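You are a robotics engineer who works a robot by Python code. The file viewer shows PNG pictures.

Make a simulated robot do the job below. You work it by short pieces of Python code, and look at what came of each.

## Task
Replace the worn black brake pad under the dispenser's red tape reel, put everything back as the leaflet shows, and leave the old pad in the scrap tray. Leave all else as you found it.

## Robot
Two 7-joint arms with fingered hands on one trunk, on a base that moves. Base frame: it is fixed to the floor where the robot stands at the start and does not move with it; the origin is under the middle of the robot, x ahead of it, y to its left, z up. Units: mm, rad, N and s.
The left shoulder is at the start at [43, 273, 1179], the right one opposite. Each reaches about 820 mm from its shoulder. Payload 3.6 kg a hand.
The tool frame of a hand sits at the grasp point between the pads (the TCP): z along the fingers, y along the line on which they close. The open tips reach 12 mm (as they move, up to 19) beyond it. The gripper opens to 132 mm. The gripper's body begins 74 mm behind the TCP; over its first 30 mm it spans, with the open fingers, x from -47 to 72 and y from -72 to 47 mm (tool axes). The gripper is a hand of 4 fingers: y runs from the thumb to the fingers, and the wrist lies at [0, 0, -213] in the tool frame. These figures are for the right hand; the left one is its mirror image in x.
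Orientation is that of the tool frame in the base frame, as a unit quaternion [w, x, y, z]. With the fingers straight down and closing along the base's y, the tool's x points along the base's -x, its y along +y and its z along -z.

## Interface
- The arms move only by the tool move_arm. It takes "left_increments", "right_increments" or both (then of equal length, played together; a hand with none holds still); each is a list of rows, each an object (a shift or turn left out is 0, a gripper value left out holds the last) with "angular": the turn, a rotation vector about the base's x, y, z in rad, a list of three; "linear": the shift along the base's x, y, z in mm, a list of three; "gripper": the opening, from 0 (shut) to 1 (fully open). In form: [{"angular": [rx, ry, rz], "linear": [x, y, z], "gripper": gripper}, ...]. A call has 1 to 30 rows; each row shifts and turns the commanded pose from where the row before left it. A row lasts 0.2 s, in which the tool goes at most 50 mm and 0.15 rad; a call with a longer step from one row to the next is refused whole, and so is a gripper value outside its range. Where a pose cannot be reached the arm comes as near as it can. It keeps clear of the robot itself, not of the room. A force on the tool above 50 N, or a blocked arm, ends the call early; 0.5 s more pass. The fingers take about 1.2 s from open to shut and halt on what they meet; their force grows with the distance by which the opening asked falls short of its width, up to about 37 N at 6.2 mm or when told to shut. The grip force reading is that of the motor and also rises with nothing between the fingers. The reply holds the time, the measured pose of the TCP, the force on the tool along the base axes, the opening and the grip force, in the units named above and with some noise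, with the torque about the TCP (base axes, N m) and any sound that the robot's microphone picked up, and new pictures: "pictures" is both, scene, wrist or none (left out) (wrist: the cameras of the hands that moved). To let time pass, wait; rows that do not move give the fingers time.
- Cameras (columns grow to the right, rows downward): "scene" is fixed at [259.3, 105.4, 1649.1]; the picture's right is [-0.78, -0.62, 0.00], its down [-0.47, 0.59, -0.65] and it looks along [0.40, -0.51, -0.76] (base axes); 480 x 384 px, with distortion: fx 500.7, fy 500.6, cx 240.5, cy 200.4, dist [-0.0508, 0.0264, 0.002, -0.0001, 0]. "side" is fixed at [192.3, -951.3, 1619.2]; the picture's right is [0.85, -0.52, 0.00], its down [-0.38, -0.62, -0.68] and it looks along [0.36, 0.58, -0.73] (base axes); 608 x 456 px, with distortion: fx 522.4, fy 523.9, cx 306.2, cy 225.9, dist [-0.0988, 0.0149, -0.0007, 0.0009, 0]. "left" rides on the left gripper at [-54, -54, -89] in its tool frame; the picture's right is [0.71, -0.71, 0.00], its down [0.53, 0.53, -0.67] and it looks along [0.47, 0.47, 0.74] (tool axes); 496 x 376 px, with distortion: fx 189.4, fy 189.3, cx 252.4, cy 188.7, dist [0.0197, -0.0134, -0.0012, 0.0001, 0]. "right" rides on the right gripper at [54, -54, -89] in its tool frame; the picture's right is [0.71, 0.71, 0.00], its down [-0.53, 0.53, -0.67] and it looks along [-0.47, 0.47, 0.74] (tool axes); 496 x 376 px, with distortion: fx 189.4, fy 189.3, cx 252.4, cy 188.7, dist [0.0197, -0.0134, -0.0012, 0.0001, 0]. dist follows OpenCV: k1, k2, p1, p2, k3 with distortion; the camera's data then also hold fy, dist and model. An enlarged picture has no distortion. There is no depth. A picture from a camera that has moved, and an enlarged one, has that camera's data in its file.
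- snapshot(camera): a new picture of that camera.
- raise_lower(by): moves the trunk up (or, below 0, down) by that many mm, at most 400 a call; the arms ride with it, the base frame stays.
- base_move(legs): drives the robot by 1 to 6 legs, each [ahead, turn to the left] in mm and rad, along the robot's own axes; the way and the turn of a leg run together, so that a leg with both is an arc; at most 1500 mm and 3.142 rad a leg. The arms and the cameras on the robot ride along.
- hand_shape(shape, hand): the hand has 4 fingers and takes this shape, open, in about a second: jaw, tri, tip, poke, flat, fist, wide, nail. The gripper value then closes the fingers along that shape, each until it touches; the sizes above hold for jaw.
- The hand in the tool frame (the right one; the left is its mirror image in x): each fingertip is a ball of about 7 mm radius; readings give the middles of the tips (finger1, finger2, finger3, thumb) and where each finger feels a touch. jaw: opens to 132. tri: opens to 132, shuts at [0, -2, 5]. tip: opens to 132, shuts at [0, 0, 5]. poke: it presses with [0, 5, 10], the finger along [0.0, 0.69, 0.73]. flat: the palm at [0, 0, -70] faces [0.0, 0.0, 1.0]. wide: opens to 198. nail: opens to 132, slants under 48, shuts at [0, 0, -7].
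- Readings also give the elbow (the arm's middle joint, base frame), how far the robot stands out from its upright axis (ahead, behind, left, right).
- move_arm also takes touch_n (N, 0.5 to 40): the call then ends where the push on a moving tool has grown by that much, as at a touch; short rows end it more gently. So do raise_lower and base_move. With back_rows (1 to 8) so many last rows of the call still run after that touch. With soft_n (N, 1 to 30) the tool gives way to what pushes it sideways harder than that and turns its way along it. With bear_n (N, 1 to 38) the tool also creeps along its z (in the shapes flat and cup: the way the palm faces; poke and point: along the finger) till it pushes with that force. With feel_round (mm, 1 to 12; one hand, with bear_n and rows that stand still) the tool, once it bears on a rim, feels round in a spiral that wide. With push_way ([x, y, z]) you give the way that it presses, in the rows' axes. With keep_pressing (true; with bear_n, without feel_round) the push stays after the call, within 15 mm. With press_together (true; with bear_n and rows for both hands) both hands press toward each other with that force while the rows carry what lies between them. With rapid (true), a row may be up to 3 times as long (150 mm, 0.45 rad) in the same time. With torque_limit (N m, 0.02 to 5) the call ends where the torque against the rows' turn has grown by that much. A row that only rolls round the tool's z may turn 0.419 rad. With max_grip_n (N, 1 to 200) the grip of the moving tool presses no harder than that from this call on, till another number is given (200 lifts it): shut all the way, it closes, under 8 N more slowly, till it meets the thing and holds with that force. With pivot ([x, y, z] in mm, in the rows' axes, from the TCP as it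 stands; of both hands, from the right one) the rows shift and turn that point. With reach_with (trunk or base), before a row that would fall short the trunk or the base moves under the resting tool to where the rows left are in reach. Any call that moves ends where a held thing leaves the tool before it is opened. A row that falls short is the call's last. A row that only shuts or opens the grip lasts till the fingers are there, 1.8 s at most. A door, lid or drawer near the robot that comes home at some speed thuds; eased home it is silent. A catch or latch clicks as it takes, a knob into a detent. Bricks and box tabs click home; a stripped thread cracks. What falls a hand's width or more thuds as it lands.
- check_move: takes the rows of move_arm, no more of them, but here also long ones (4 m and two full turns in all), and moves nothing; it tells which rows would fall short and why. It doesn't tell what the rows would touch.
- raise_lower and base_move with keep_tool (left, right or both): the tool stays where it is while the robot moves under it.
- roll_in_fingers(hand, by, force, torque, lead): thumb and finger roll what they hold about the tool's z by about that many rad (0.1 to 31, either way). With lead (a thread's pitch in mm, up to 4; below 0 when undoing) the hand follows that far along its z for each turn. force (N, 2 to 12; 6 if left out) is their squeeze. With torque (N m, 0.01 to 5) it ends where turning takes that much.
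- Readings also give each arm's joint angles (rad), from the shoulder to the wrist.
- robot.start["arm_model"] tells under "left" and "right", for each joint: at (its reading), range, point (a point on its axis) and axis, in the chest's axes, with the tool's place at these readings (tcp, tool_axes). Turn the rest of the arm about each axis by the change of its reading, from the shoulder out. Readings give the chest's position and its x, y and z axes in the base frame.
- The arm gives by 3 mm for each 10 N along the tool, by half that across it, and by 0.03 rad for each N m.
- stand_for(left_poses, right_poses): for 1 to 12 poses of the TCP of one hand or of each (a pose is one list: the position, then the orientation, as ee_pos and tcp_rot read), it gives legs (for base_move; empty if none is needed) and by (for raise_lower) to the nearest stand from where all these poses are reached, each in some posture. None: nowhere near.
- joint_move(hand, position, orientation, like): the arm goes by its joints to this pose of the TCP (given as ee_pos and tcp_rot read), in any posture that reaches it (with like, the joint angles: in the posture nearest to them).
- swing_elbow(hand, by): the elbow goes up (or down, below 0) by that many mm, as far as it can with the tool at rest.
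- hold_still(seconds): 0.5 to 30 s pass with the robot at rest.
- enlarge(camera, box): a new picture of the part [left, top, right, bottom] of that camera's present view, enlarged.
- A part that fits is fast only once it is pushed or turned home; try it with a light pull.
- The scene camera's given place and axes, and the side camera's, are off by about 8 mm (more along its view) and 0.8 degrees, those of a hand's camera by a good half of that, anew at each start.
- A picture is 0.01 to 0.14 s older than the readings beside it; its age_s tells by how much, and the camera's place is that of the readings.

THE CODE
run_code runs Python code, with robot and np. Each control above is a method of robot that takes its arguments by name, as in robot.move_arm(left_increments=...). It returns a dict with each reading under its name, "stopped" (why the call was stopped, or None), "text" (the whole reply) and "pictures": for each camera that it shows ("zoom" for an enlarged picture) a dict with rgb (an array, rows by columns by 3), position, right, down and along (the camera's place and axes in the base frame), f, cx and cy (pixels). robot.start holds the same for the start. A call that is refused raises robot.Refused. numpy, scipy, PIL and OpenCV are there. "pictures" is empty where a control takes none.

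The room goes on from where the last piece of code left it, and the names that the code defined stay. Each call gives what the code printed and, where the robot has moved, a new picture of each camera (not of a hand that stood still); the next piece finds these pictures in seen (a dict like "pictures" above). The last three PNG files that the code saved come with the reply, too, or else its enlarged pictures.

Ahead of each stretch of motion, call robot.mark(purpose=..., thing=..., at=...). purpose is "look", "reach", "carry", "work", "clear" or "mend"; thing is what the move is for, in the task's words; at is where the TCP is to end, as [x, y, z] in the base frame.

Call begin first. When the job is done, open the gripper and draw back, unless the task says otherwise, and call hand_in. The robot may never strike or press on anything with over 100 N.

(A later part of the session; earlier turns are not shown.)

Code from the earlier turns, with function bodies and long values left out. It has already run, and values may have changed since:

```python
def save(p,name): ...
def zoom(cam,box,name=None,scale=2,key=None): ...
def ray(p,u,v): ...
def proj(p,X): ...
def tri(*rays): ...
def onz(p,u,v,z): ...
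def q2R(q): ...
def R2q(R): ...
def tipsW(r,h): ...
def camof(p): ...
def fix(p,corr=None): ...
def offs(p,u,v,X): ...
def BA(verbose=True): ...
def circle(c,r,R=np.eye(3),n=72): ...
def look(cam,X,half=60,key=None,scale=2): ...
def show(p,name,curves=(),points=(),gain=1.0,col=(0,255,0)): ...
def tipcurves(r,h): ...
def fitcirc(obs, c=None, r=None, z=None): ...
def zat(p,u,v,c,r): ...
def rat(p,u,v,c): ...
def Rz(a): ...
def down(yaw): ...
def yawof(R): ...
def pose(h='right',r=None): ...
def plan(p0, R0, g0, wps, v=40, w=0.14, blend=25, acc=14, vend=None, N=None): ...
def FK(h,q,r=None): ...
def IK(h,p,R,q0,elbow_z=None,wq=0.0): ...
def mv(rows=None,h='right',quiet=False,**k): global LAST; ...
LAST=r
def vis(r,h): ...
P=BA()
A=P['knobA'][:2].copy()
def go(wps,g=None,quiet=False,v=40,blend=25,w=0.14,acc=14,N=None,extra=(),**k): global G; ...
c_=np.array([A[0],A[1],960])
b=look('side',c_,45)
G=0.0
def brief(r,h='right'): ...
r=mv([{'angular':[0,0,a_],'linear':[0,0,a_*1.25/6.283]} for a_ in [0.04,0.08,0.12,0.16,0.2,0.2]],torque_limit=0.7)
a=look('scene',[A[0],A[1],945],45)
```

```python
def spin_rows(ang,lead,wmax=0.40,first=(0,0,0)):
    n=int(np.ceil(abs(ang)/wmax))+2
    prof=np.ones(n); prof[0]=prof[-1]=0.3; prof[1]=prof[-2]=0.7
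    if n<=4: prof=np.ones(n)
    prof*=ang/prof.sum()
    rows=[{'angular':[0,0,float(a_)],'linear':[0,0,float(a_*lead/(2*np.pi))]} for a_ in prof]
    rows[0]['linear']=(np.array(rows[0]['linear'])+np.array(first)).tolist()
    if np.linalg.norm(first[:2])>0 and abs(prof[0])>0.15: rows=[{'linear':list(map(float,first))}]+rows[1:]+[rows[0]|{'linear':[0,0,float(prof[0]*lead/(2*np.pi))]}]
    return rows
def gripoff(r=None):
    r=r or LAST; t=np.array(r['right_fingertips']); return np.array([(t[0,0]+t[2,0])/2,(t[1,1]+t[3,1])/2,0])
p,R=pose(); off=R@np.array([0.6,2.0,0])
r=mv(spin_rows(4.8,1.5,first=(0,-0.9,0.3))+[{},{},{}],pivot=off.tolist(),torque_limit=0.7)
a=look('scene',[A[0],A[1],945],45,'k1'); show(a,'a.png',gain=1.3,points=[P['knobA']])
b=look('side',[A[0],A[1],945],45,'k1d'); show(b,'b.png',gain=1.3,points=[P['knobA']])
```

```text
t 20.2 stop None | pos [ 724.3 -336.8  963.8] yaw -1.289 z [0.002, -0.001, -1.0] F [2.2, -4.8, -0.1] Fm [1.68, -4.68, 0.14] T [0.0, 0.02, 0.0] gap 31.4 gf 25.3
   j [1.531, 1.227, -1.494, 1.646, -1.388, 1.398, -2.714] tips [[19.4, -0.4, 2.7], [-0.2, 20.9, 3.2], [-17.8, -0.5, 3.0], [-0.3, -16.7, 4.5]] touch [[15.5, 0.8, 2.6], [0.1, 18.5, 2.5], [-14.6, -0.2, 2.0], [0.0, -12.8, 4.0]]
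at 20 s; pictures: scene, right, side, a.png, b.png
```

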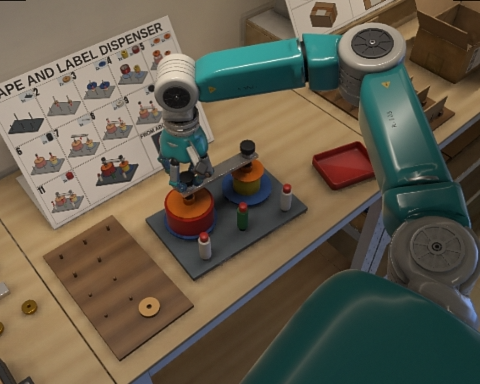

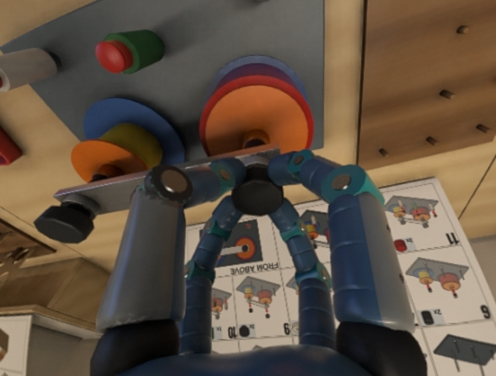

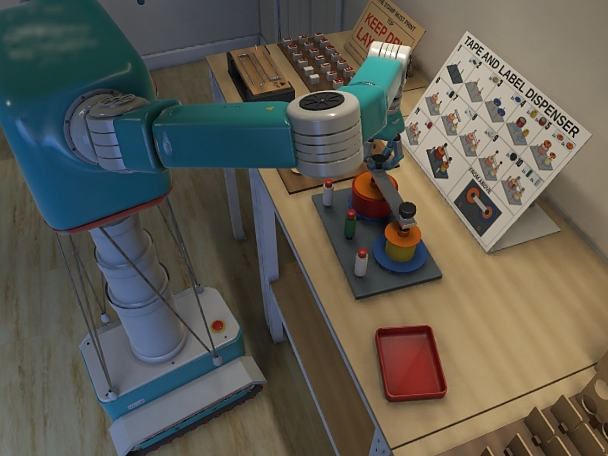

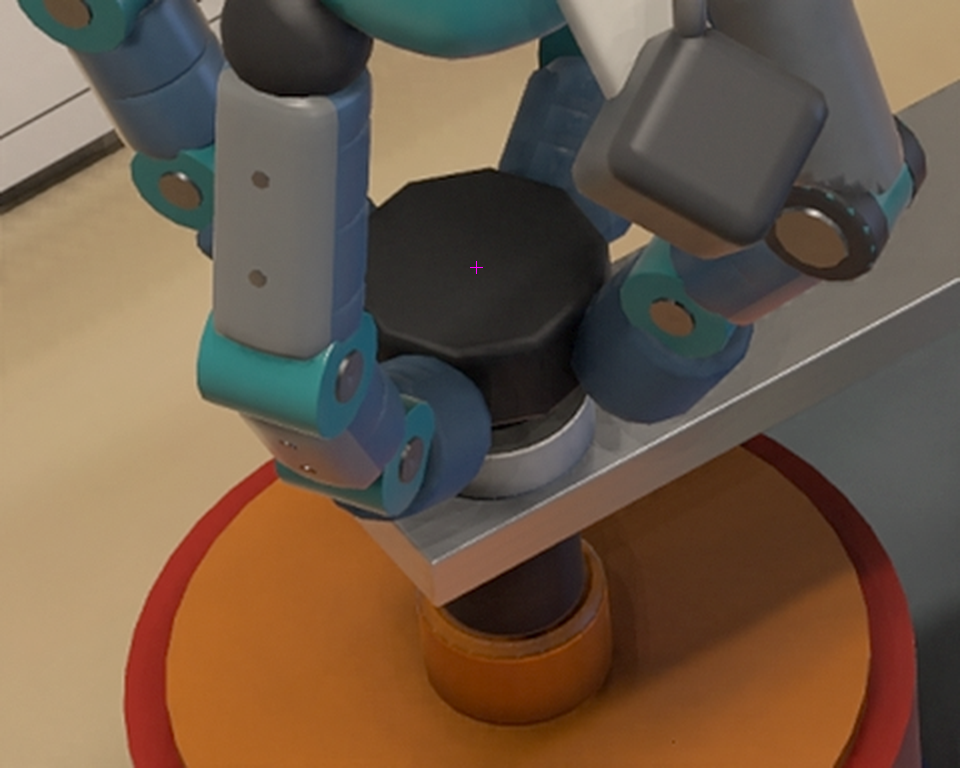

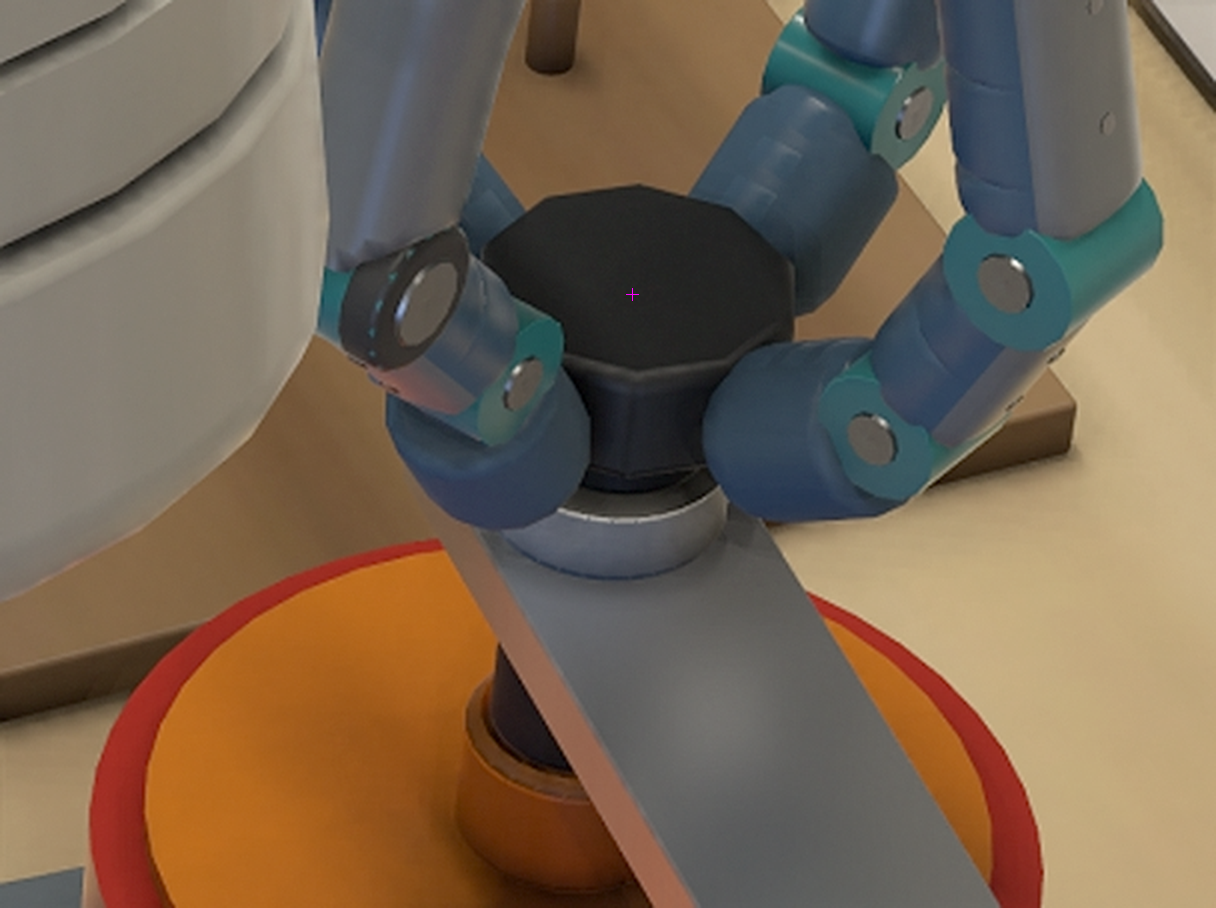

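```python
def still(n): return [{} for _ in range(n)]
def spinrows(ang,dz,dxy=(0,0),wmax=0.41):
    n=int(np.ceil(abs(ang)/wmax))+2
    prof=np.ones(n); prof[0]=prof[-1]=0.3; prof[1]=prof[-2]=0.7
    if n<=4: prof=np.ones(n)
    prof/=prof.sum()
    rows=[{'angular':[0,0,float(ang*f)],'linear':[0,0,float(dz*f)]} for f in prof]
    rows[0]['linear'][0]=float(dxy[0]); rows[0]['linear'][1]=float(dxy[1])
    return rows
def regrip(axis,ang,z,force=20,relax=0.0):
    global G
    p,R=pose(); F=np.array(LAST.get('right_mean force',LAST['right_force']))
    pc=p-F*np.array([0.25,0.25,0.3])
    rows=spinrows(ang,z-pc[2],np.array(axis)[:2]-pc[:2])
    pre=[{'gripper':42/132}] if relax==0 else [{'linear':[0,0,relax]},{'gripper':42/132}]
    if relax: rows=spinrows(ang,z-pc[2]-relax,np.array(axis)[:2]-pc[:2])
    r=mv(pre+rows+[{'gripper':0.0},{},{}],max_grip_n=force); G=0.0
    return r
def undo(ang,pull=1.3,pitch=1.4):
    p,R=pose(); off=R@gripoff(); print('axis',(p+off)[:2],'off',gripoff())
    r=mv(spinrows(ang,ang*pitch/6.283+pull)+still(3),pivot=off.tolist(),torque_limit=0.7)
    p,R=pose(); print('axis',(p+R@gripoff())[:2])
    return r
AX=np.array([727.2,-335.4])
r=regrip(AX,-5.55,965.0)
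r=undo(5.55)
```

```text
t 26.7 stop None | pos [ 727.2 -333.3  965.1] yaw -0.551 z [0.003, -0.003, -1.0] F [-0.3, -1.4, 0.6] Fm [0.01, -0.84, 0.17] T [-0.01, -0.04, 0.04] gap 28.0 gf 13.7
   j [1.803, 1.197, -1.881, 1.628, -1.216, 1.225, 2.777] tips [[18.8, 0.6, 5.2], [-0.2, 18.1, 4.5], [-18.4, -0.5, 4.3], [-0.1, -19.6, 4.7]] touch [[15.7, 0.6, 5.1], [-0.2, 13.4, 4.4], [-15.3, -0.4, 4.7], [-0.2, -15.7, 5.0]]
axis [ 726.64 -333.83] off [ 0.2  -0.75  0.  ]
t 31.5 stop None | pos [ 727.5 -334.   968.7] yaw -1.287 z [-0.004, -0.009, -1.0] F [1.3, -0.5, -1.9] Fm [1.59, -0.16, -0.51] T [0.0, -0.01, -0.01] gap 27.1 gf 17.1
   j [1.532, 1.216, -1.475, 1.625, -1.386, 1.426, -2.717] tips [[19.4, 0.3, 3.5], [-0.8, 17.6, 4.9], [-18.4, -0.5, 4.3], [-0.1, -19.6, 4.7]] touch [[15.3, 0.0, 5.1], [-0.4, 15.0, 5.5], [-14.5, -0.1, 5.5], [0.0, -16.2, 4.8]]
axis [ 726.4 -333.8]
at 31 s; pictures: scene, right, side
```

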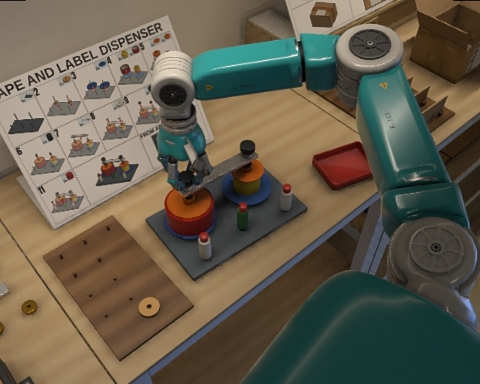

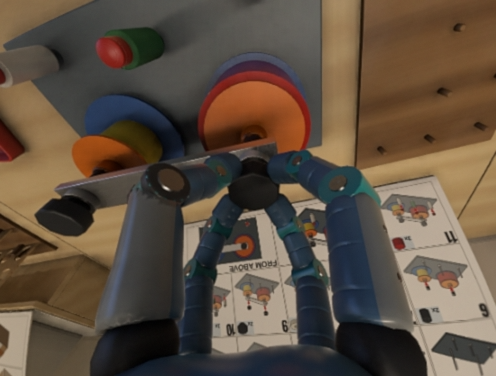

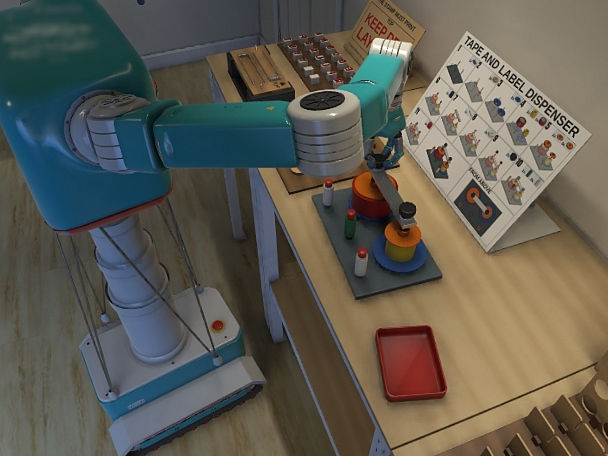

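```python
a=look('scene',[A[0],A[1],945],45,'k2'); show(a,'a.png',gain=1.5,points=[P['knobA']])
b=look('side',[A[0],A[1],945],45,'k2d'); show(b,'b.png',gain=1.5,points=[P['knobA']])
w=zoom('right',[200,120,310,220],'c.png')
```

```text
at 31 s; pictures: a.png, b.png, c.png
```

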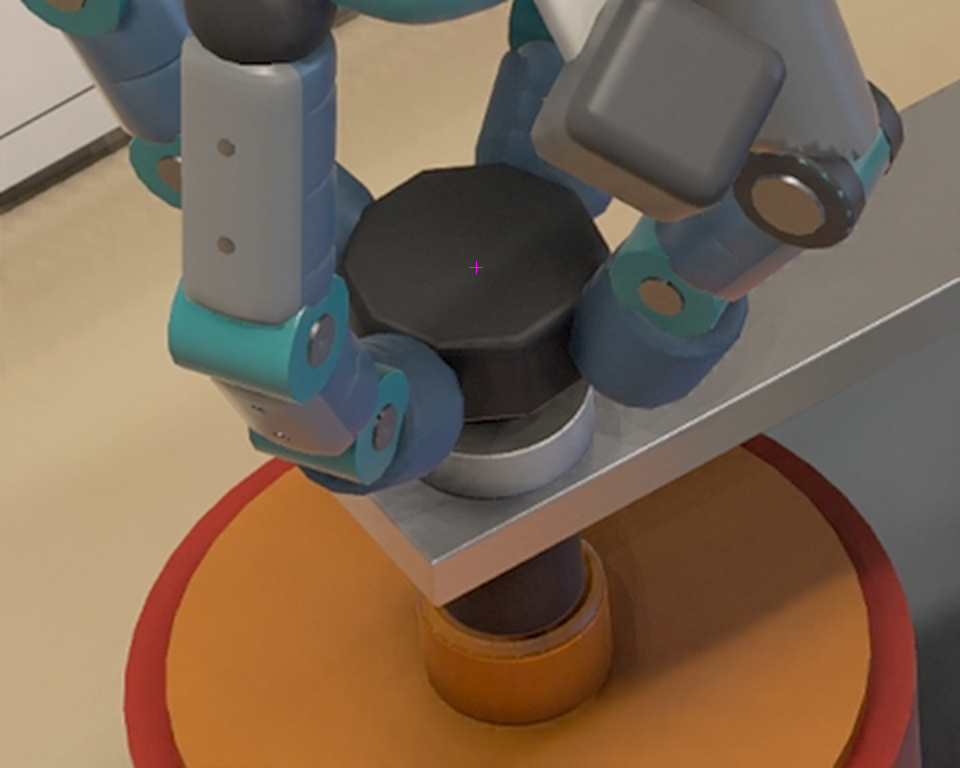

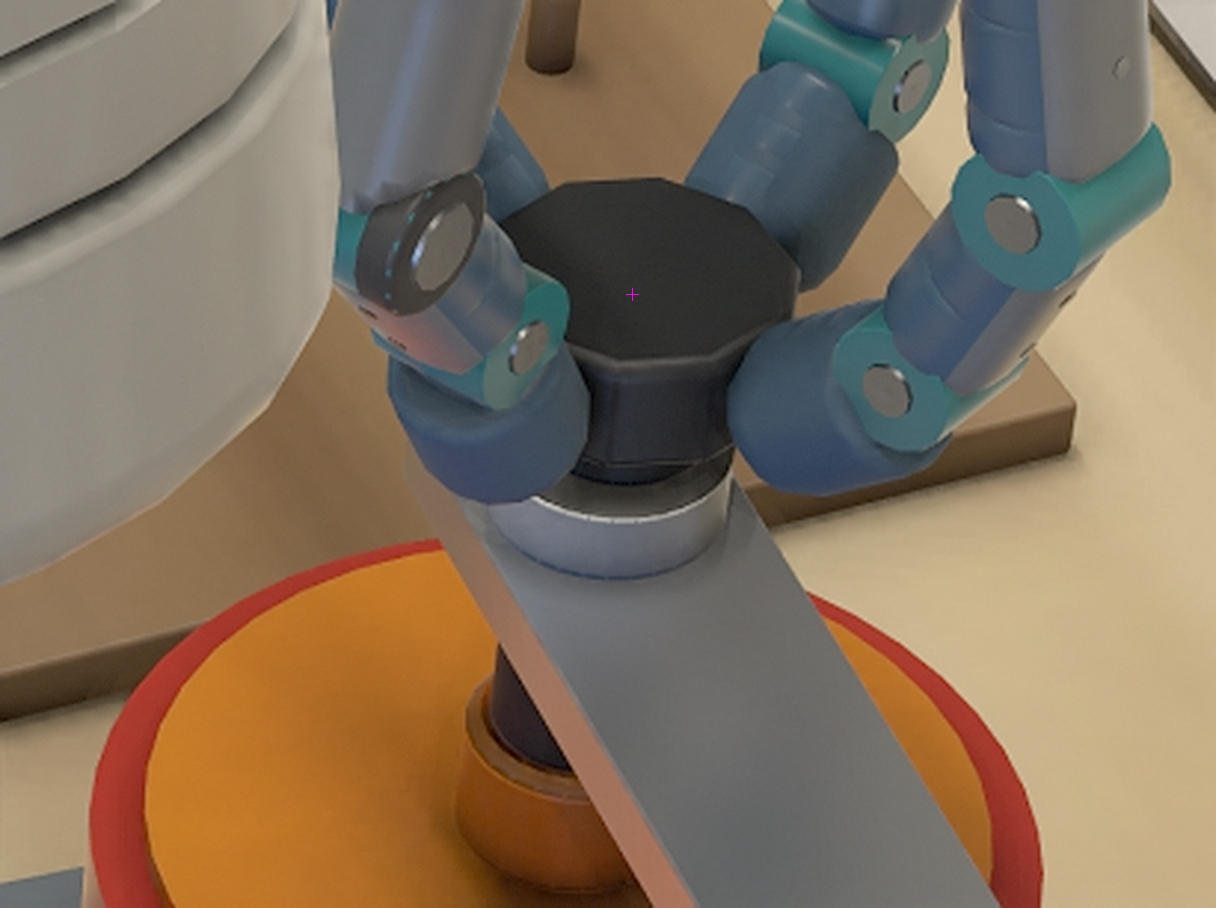

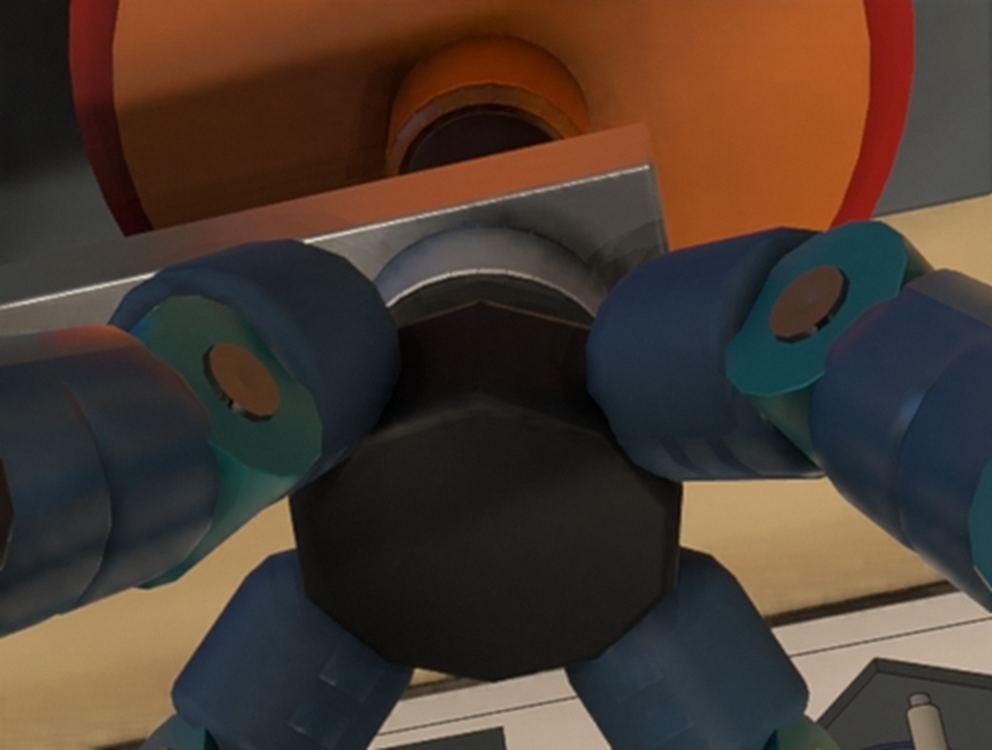

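```python
AX=np.array([726.8,-334.5])
def regrip(axis,ang,z,force=20):
    global G
    p,R=pose(); F=np.array(LAST.get('right_mean force',LAST['right_force']))
    pc=p-F*np.array([0.15,0.15,0.3])
    rows=spinrows(ang,z-pc[2],np.array(axis)[:2]-pc[:2])
    r=mv([{'gripper':41/132}]+rows+[{'gripper':0.0},{},{}],max_grip_n=force); G=0.0
    return r
r=regrip(AX,-5.55,966.3,25)
r=undo(5.55,pull=1.3)
b=look('side',[A[0],A[1],945],45); show(b,'b.png',gain=1.5,points=[P['knobA']])
```

```text
t 37.6 stop None | pos [ 726.9 -336.4  966.6] yaw -0.553 z [0.0, -0.006, -1.0] F [-0.1, 0.0, -0.1] Fm [0.43, -0.36, 0.53] T [0.05, -0.01, -0.05] gap 27.0 gf 17.1
   j [1.77, 1.203, -1.843, 1.63, -1.239, 1.239, 2.787] tips [[18.2, -0.1, 5.3], [-0.6, 19.2, 5.5], [-18.4, -0.5, 4.3], [-0.3, -19.1, 3.9]] touch [[14.7, -0.3, 5.1], [-0.1, 15.8, 5.5], [-16.3, -0.4, 5.2], [-0.4, -14.6, 4.7]]
axis [ 727.01 -336.41] off [-0.1   0.05  0.  ]
t 41.5 stop None | pos [ 727.9 -334.9  968.3] yaw -1.287 z [-0.004, -0.002, -1.0] F [1.4, 1.1, -3.1] Fm [1.35, 0.24, -1.16] T [0.01, -0.04, -0.05] gap 27.0 gf 24.5
   j [1.517, 1.216, -1.468, 1.63, -1.391, 1.419, -2.716] tips [[18.2, -0.1, 5.3], [-0.6, 19.2, 5.5], [-18.4, -0.5, 4.3], [0.3, -18.2, 4.4]] touch [[14.7, -0.3, 4.9], [-0.2, 16.6, 5.4], [-16.5, -0.4, 4.7], [0.0, -14.9, 5.5]]
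axis [ 728.41 -334.86]
at 42 s; pictures: scene, side, b.png
```

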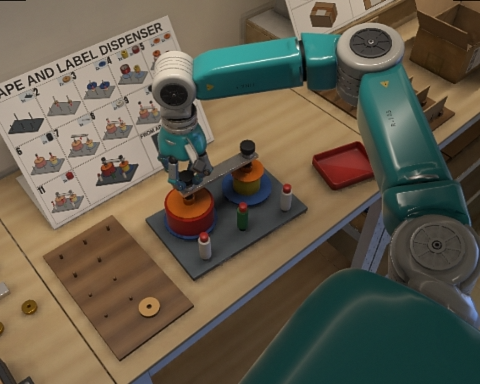

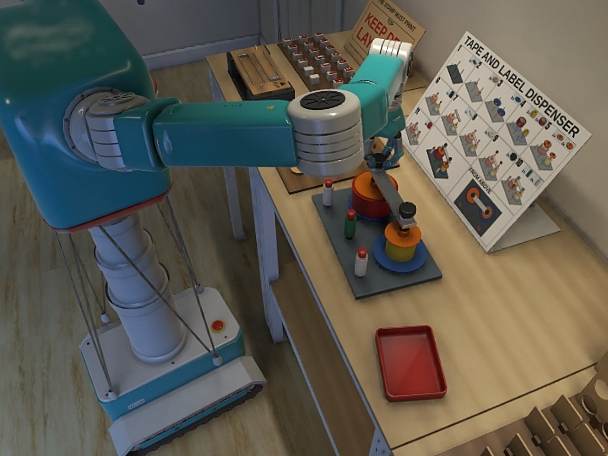

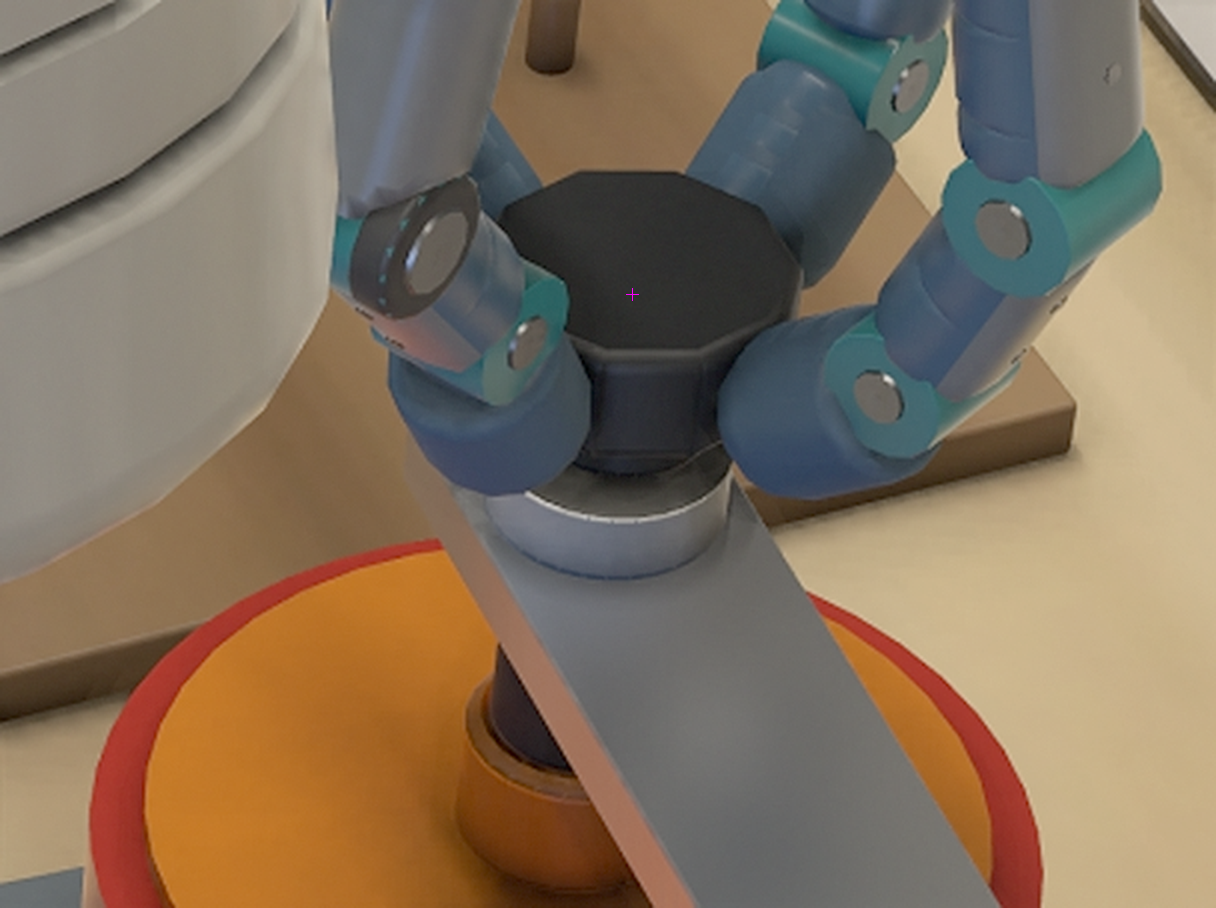

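```python
AX=np.array([727.2,-335.0])
r=regrip(AX,-5.55,967.5,25)
r=undo(5.55,pull=1.8)
b=look('side',[A[0],A[1],945],45); show(b,'b.png',gain=1.5,points=[P['knobA']])
```

```text
t 47.6 stop None | pos [ 725.2 -336.2  967.5] yaw -0.549 z [-0.002, -0.006, -1.0] F [-2.1, 0.4, 0.6] Fm [-1.01, -0.49, 0.44] T [0.02, -0.01, -0.02] gap 26.2 gf 17.9
   j [1.775, 1.206, -1.845, 1.634, -1.236, 1.244, 2.78] tips [[18.5, -0.1, 4.2], [0.5, 19.5, 5.5], [-20.9, 0.4, 4.6], [-0.3, -18.2, 5.2]] touch [[14.5, 0.4, 5.5], [-0.4, 17.3, 5.2], [-16.6, 1.3, 5.5], [-1.4, -14.5, 4.3]]
axis [ 726.56 -336.27] off [-1.2   0.65  0.  ]
t 51.9 stop None | pos [ 725.2 -333.3  969.5] yaw -1.280 z [-0.0, -0.007, -1.0] F [-1.3, 3.6, -4.3] Fm [-1.37, 2.78, -3.92] T [0.04, -0.03, -0.02] gap 26.3 gf 25.0
   j [1.529, 1.223, -1.464, 1.639, -1.388, 1.431, -2.717] tips [[18.5, -0.1, 4.2], [0.5, 19.5, 5.5], [-20.0, 0.0, 5.9], [0.7, -16.5, 4.0]] touch [[14.1, 1.5, 4.0], [-0.2, 16.7, 4.9], [-17.1, 1.1, 4.8], [-1.0, -13.9, 5.3]]
axis [ 726.85 -333.59]
at 52 s; pictures: scene, side, b.png
```

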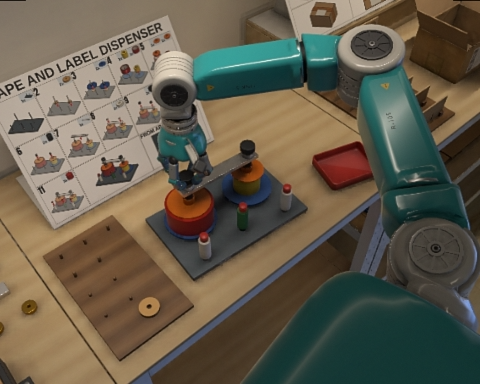

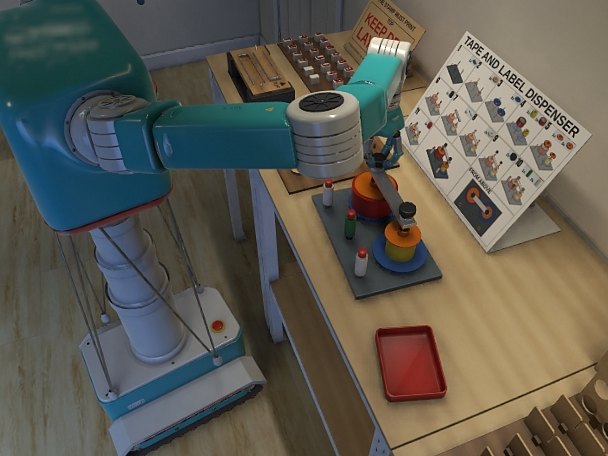

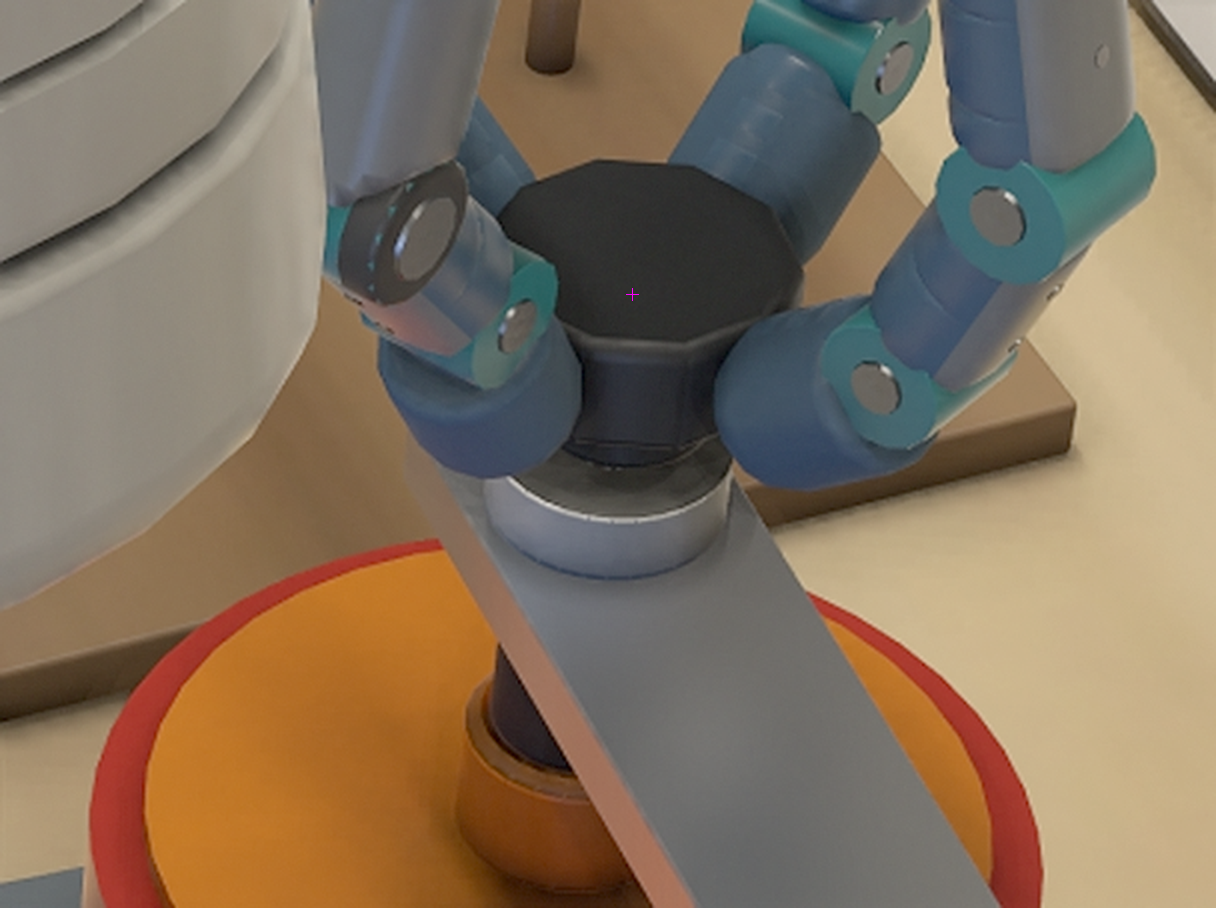

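```python
def regrip(axis,ang,z,force=20,gain=0.5):
    global G
    p,R=pose(); F=np.array(LAST.get('right_mean force',LAST['right_force']))
    pc=p-F*np.array([0.15,0.15,0.3])
    rows=spinrows(ang,z-pc[2],gain*(np.array(axis)[:2]-pc[:2]))
    r=mv([{'gripper':41/132}]+rows+[{'gripper':0.0},{},{}],max_grip_n=force); G=0.0
    return r
r=regrip(AX,-5.55,969.0,25)
r=undo(5.55,pull=1.8)
b=look('side',[A[0],A[1],945],45); show(b,'b.png',gain=1.5,points=[P['knobA']])
```

```text
t 58.6 stop None | pos [ 726.7 -336.8  969.6] yaw -0.549 z [-0.001, -0.004, -1.0] F [1.4, -0.7, -0.1] Fm [0.75, -0.33, 0.07] T [0.01, 0.0, 0.02] gap 27.3 gf 24.7
   j [1.775, 1.208, -1.834, 1.625, -1.232, 1.255, 2.777] tips [[19.1, 0.0, 4.1], [0.0, 18.7, 3.6], [-18.8, -0.1, 4.4], [-0.3, -17.5, 5.0]] touch [[16.4, 0.6, 4.8], [-0.3, 16.4, 4.5], [-14.9, -0.1, 4.7], [-0.8, -14.3, 5.8]]
axis [ 726.89 -336.21] off [0.15 0.6  0.  ]
t 62.9 stop None | pos [ 726.9 -335.2  972. ] yaw -1.280 z [-0.003, -0.008, -1.0] F [0.1, -3.6, -2.5] Fm [0.09, -3.47, -2.53] T [-0.02, 0.01, -0.03] gap 27.1 gf 24.9
   j [1.518, 1.218, -1.449, 1.628, -1.391, 1.443, -2.723] tips [[19.1, 0.0, 4.1], [0.0, 18.7, 3.6], [-18.8, -0.1, 4.4], [0.0, -18.2, 3.9]] touch [[16.1, -0.3, 4.0], [-0.2, 15.7, 4.8], [-15.2, 0.2, 5.1], [0.1, -14.9, 5.1]]
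axis [ 727.1  -334.98]
at 63 s; pictures: scene, side, b.png
```

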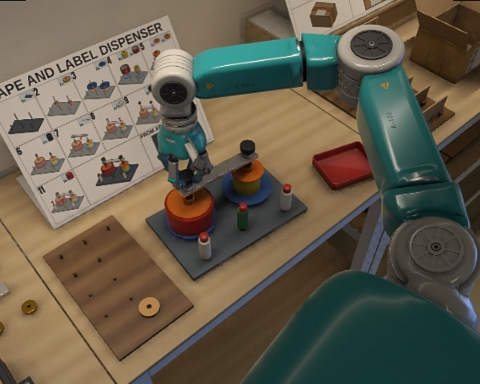

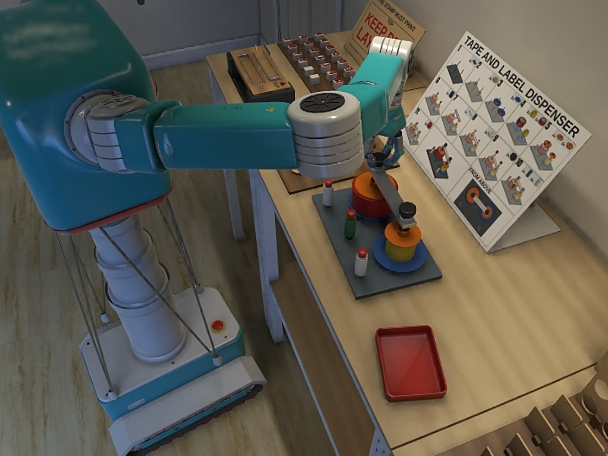

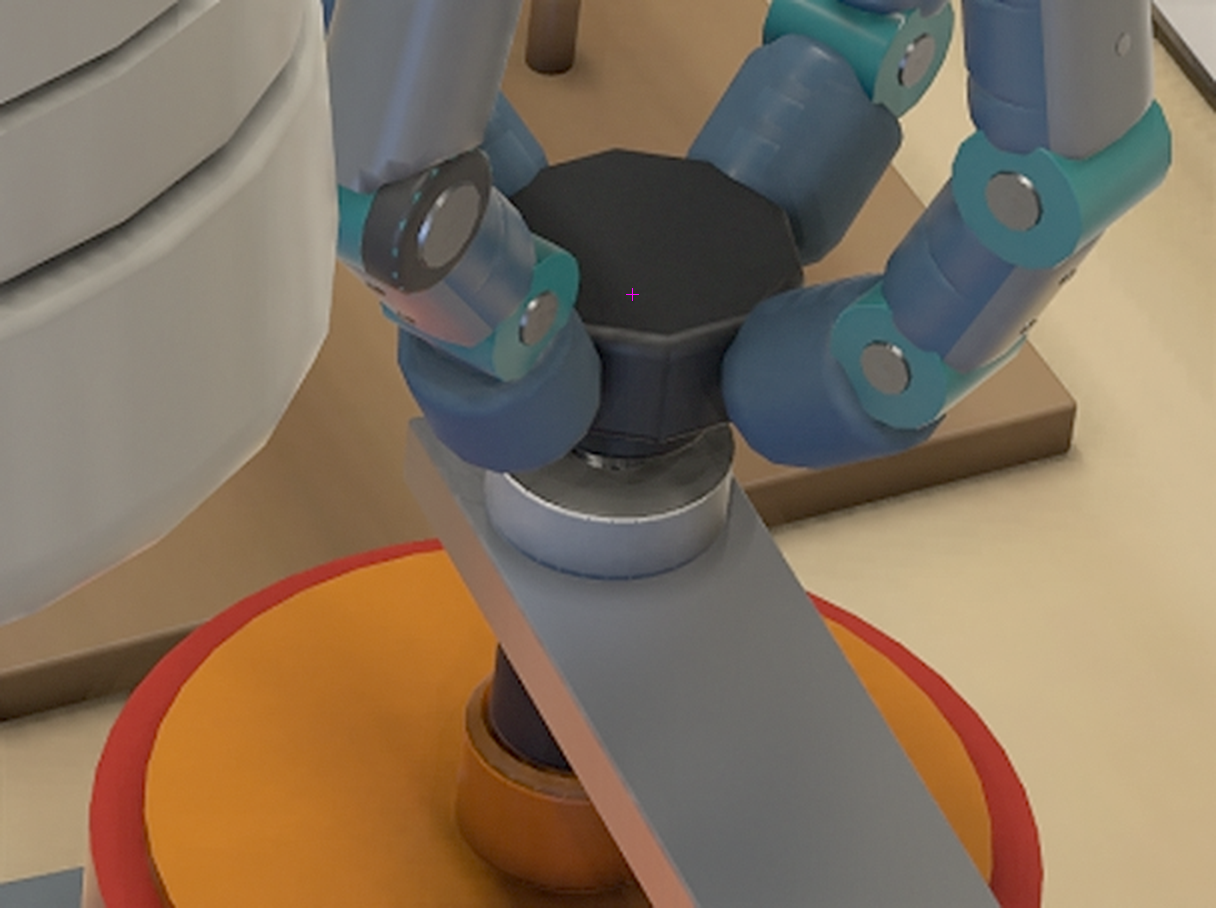

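```python
r=regrip(AX,-5.55,970.4,25)
r=undo(5.55,pull=1.8)
b=look('side',[A[0],A[1],945],45); show(b,'b.png',gain=1.5,points=[P['knobA']])
```

```text
t 69.6 stop None | pos [ 727.  -335.4  970. ] yaw -0.553 z [0.002, -0.001, -1.0] F [-0.5, -1.3, -1.6] Fm [-0.53, -0.91, 0.07] T [0.0, 0.04, 0.0] gap 25.6 gf 17.9
   j [1.742, 1.211, -1.791, 1.628, -1.255, 1.269, 2.789] tips [[18.8, -0.3, 4.8], [0.6, 18.4, 5.1], [-18.6, -0.6, 4.9], [-0.5, -19.0, 4.6]] touch [[15.9, -0.2, 6.4], [-0.5, 16.5, 5.1], [-14.6, -0.4, 4.6], [0.2, -16.1, 5.1]]
axis [ 726.76 -335.6 ] off [ 0.1 -0.3  0. ]
t 73.4 stop None | pos [ 727.1 -336.8  971. ] yaw -1.283 z [0.001, 0.002, -1.0] F [2.2, 0.6, -3.4] Fm [0.57, -0.25, -3.16] T [0.03, 0.01, -0.04] gap 26.6 gf 25.3
   j [1.504, 1.22, -1.433, 1.63, -1.398, 1.44, -2.719] tips [[18.8, -0.3, 4.8], [0.6, 18.4, 5.1], [-18.6, -0.6, 4.9], [-0.4, -18.8, 4.0]] touch [[15.7, -0.3, 4.7], [0.5, 15.9, 4.5], [-14.6, 0.5, 5.4], [0.9, -14.3, 4.9]]
axis [ 726.88 -336.76]
at 73 s; pictures: scene, side, b.png
```

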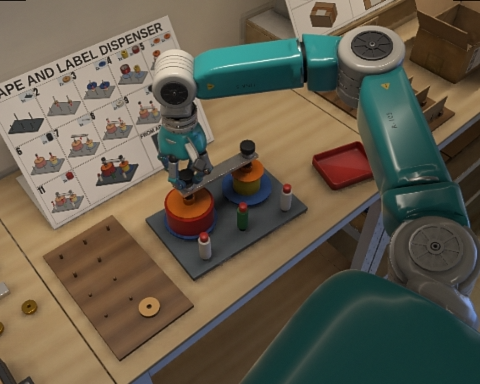

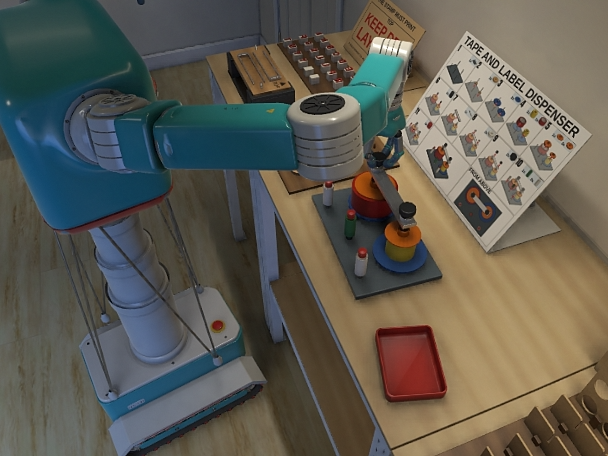

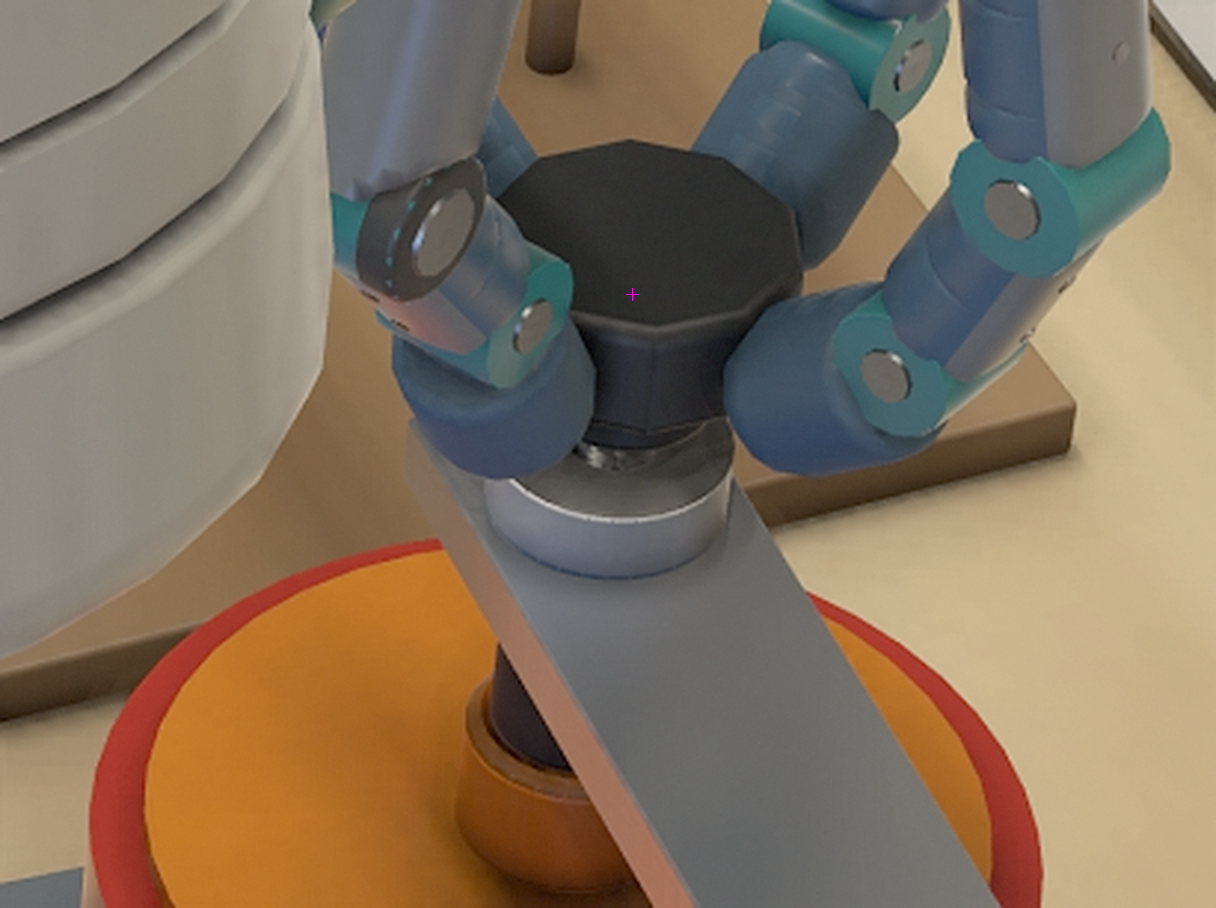

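```python
r=regrip(AX,-5.55,971.7,25)
r=undo(5.55,pull=1.8)
b=look('side',[A[0],A[1],945],45); show(b,'b.png',gain=1.5,points=[P['knobA']])
```

```text
t 80.2 stop None | pos [ 726.9 -334.1  973.5] yaw -0.551 z [-0.001, -0.004, -1.0] F [-2.2, 1.1, -0.1] Fm [-1.21, 0.99, 0.07] T [-0.09, 0.01, -0.02] gap 25.5 gf 24.9
   j [1.756, 1.208, -1.796, 1.621, -1.243, 1.281, 2.784] tips [[17.3, 0.1, 5.4], [-0.1, 17.9, 4.8], [-20.1, 0.0, 4.5], [-0.3, -19.5, 4.3]] touch [[13.9, -0.8, 4.4], [-1.4, 14.3, 4.9], [-16.3, -1.3, 5.9], [-0.8, -17.5, 5.4]]
axis [ 727.67 -335.51] off [-1.4 -0.8  0. ]
t 84.5 stop None | pos [ 727.  -334.2  975.7] yaw -1.284 z [-0.002, -0.003, -1.0] F [0.0, 0.1, -0.3] Fm [-1.76, 0.4, -0.34] T [-0.01, 0.01, -0.01] gap 25.9 gf 24.8
   j [1.497, 1.21, -1.422, 1.614, -1.4, 1.452, -2.723] tips [[17.3, 1.0, 4.1], [0.3, 18.0, 4.2], [-20.1, 0.0, 4.5], [-0.3, -19.5, 4.3]] touch [[14.0, -1.2, 5.4], [0.6, 13.6, 5.4], [-17.2, 0.0, 5.0], [-1.3, -17.4, 4.2]]
axis [ 726.68 -335.75]
at 84 s; pictures: scene, right, side, b.png
```

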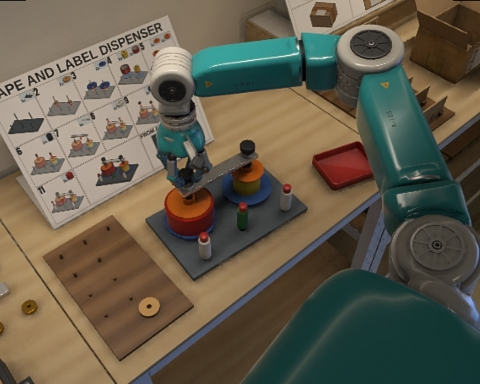

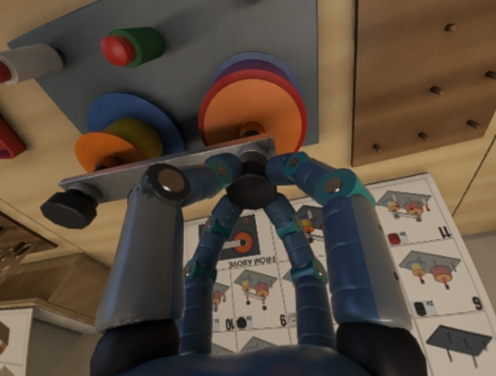

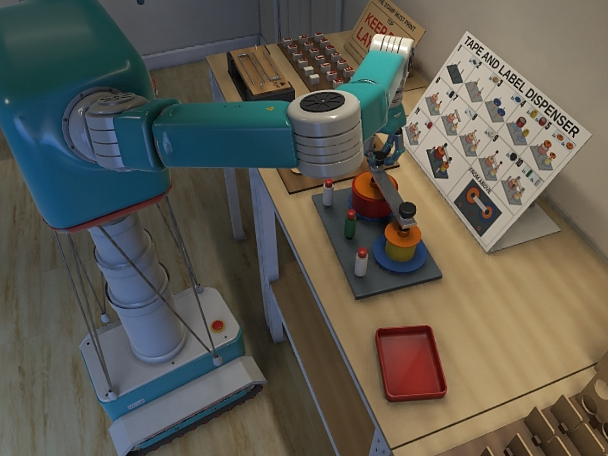

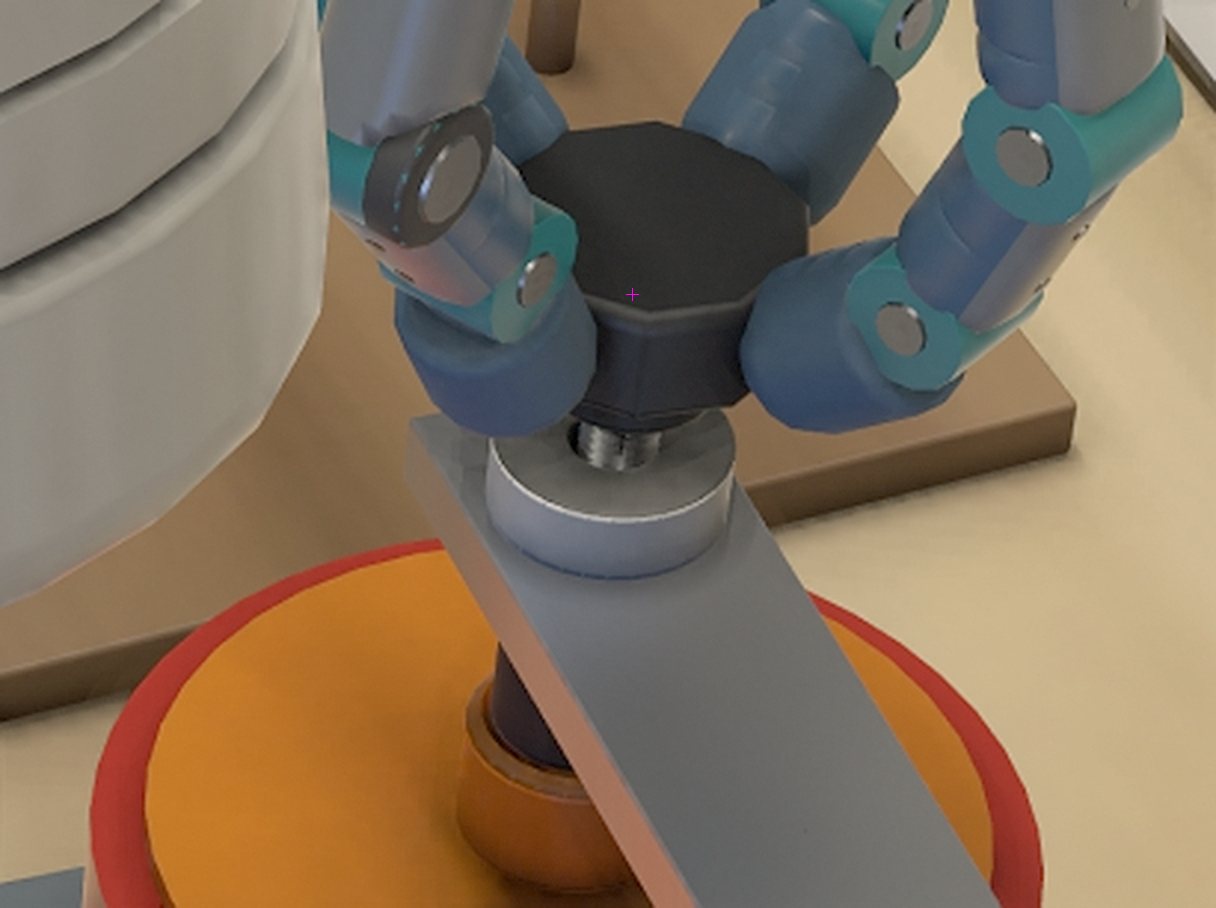

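```python
BA_=-0.188
def bd(n,l): return np.array([n*np.cos(BA_)-l*np.sin(BA_),n*np.sin(BA_)+l*np.cos(BA_)])
PK={'knobA':bd(735.5,24),'knobB':bd(790,24)}; print(PK)
p,R=pose()
robot.mark(purpose='carry',thing='black knob, to the parts board',at=[*map(float,PK['knobA']),848])
r=mv([{'linear':[0,0,d]} for d in [2,4,5]],touch_n=6)
assert not r['stopped']
p,R=pose(); y0=yawof(R)
rows=plan(p,R,None,[([p[0],p[1],1010],down(y0-0.15)),([PK['knobA'][0],PK['knobA'][1]-20,1000],down(y0-1.5)),([*PK['knobA'],866],down(2.953))],blend=[15,70],w=0.3)
print(len(rows),robot.check_move(right_increments=rows)['text'])
```

```text
{'knobA': array([ 727.03, -113.88]), 'knobB': array([ 780.57, -124.07])}
t 85.7 stop None | pos [ 731.3 -335.1  985.2] yaw -1.285 z [-0.001, -0.002, -1.0] F [-0.3, -0.8, -0.6] Fm None T [-0.02, 0.02, -0.02] gap 25.9 gf 25.6
   j [1.513, 1.215, -1.412, 1.606, -1.389, 1.473, -2.728] tips [[18.3, 0.2, 4.8], [0.3, 18.0, 4.2], [-20.1, 0.0, 4.5], [-0.3, -19.5, 4.3]] touch [[13.9, -0.1, 4.9], [-0.1, 13.2, 5.0], [-17.0, -0.1, 4.5], [-0.9, -17.0, 5.9]]
11 every row is in reach
right fingertips at the last pose, as now bent (base frame): [[742.0, -117.0, 862.0], [721.0, -130.0, 863.0], [705.0, -110.0, 862.0], [728.0, -94.0, 862.0]]
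at 86 s; pictures: scene, right, side
```

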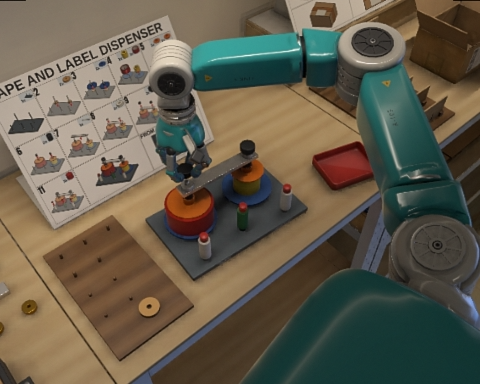

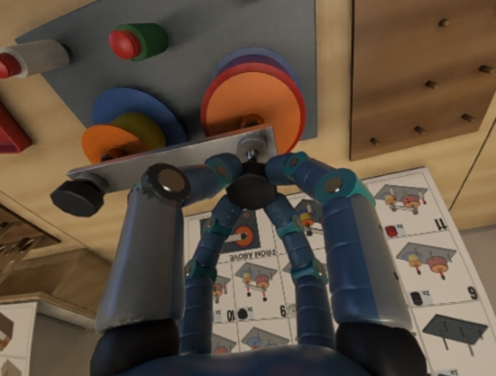

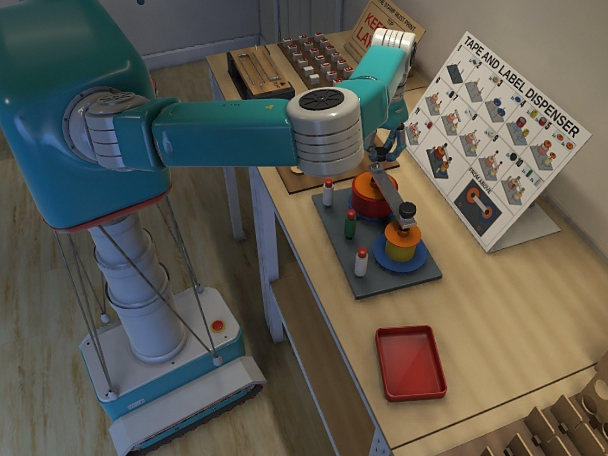

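```python
p,R=pose(); Xk=p+R@gripoff()
a=look('scene',[A[0],A[1],960],45,'k3'); show(a,'a.png',gain=1.5,points=[[Xk[0],Xk[1],985.5],[A[0],A[1],956]])
b=look('side',[A[0],A[1],960],45,'k3d'); show(b,'b.png',gain=1.5,points=[[Xk[0],Xk[1],985.5],[A[0],A[1],956]])
w=zoom('right',[200,110,310,210],'c.png')
print(Xk,FK('right',np.array(LAST['right_joint angles']))[0],LAST['chest position'],LAST['chest axes'])
```

```text
[ 730.83 -336.17  985.2 ] [ 730.44 -336.    987.48] [235.5, -0.1, 1150.4] [[0.9996, 0.0036, -0.0284], [-0.0036, 1.0, 0.0], [0.0284, 0.0001, 0.9996]]
at 86 s; pictures: a.png, b.png, c.png
```

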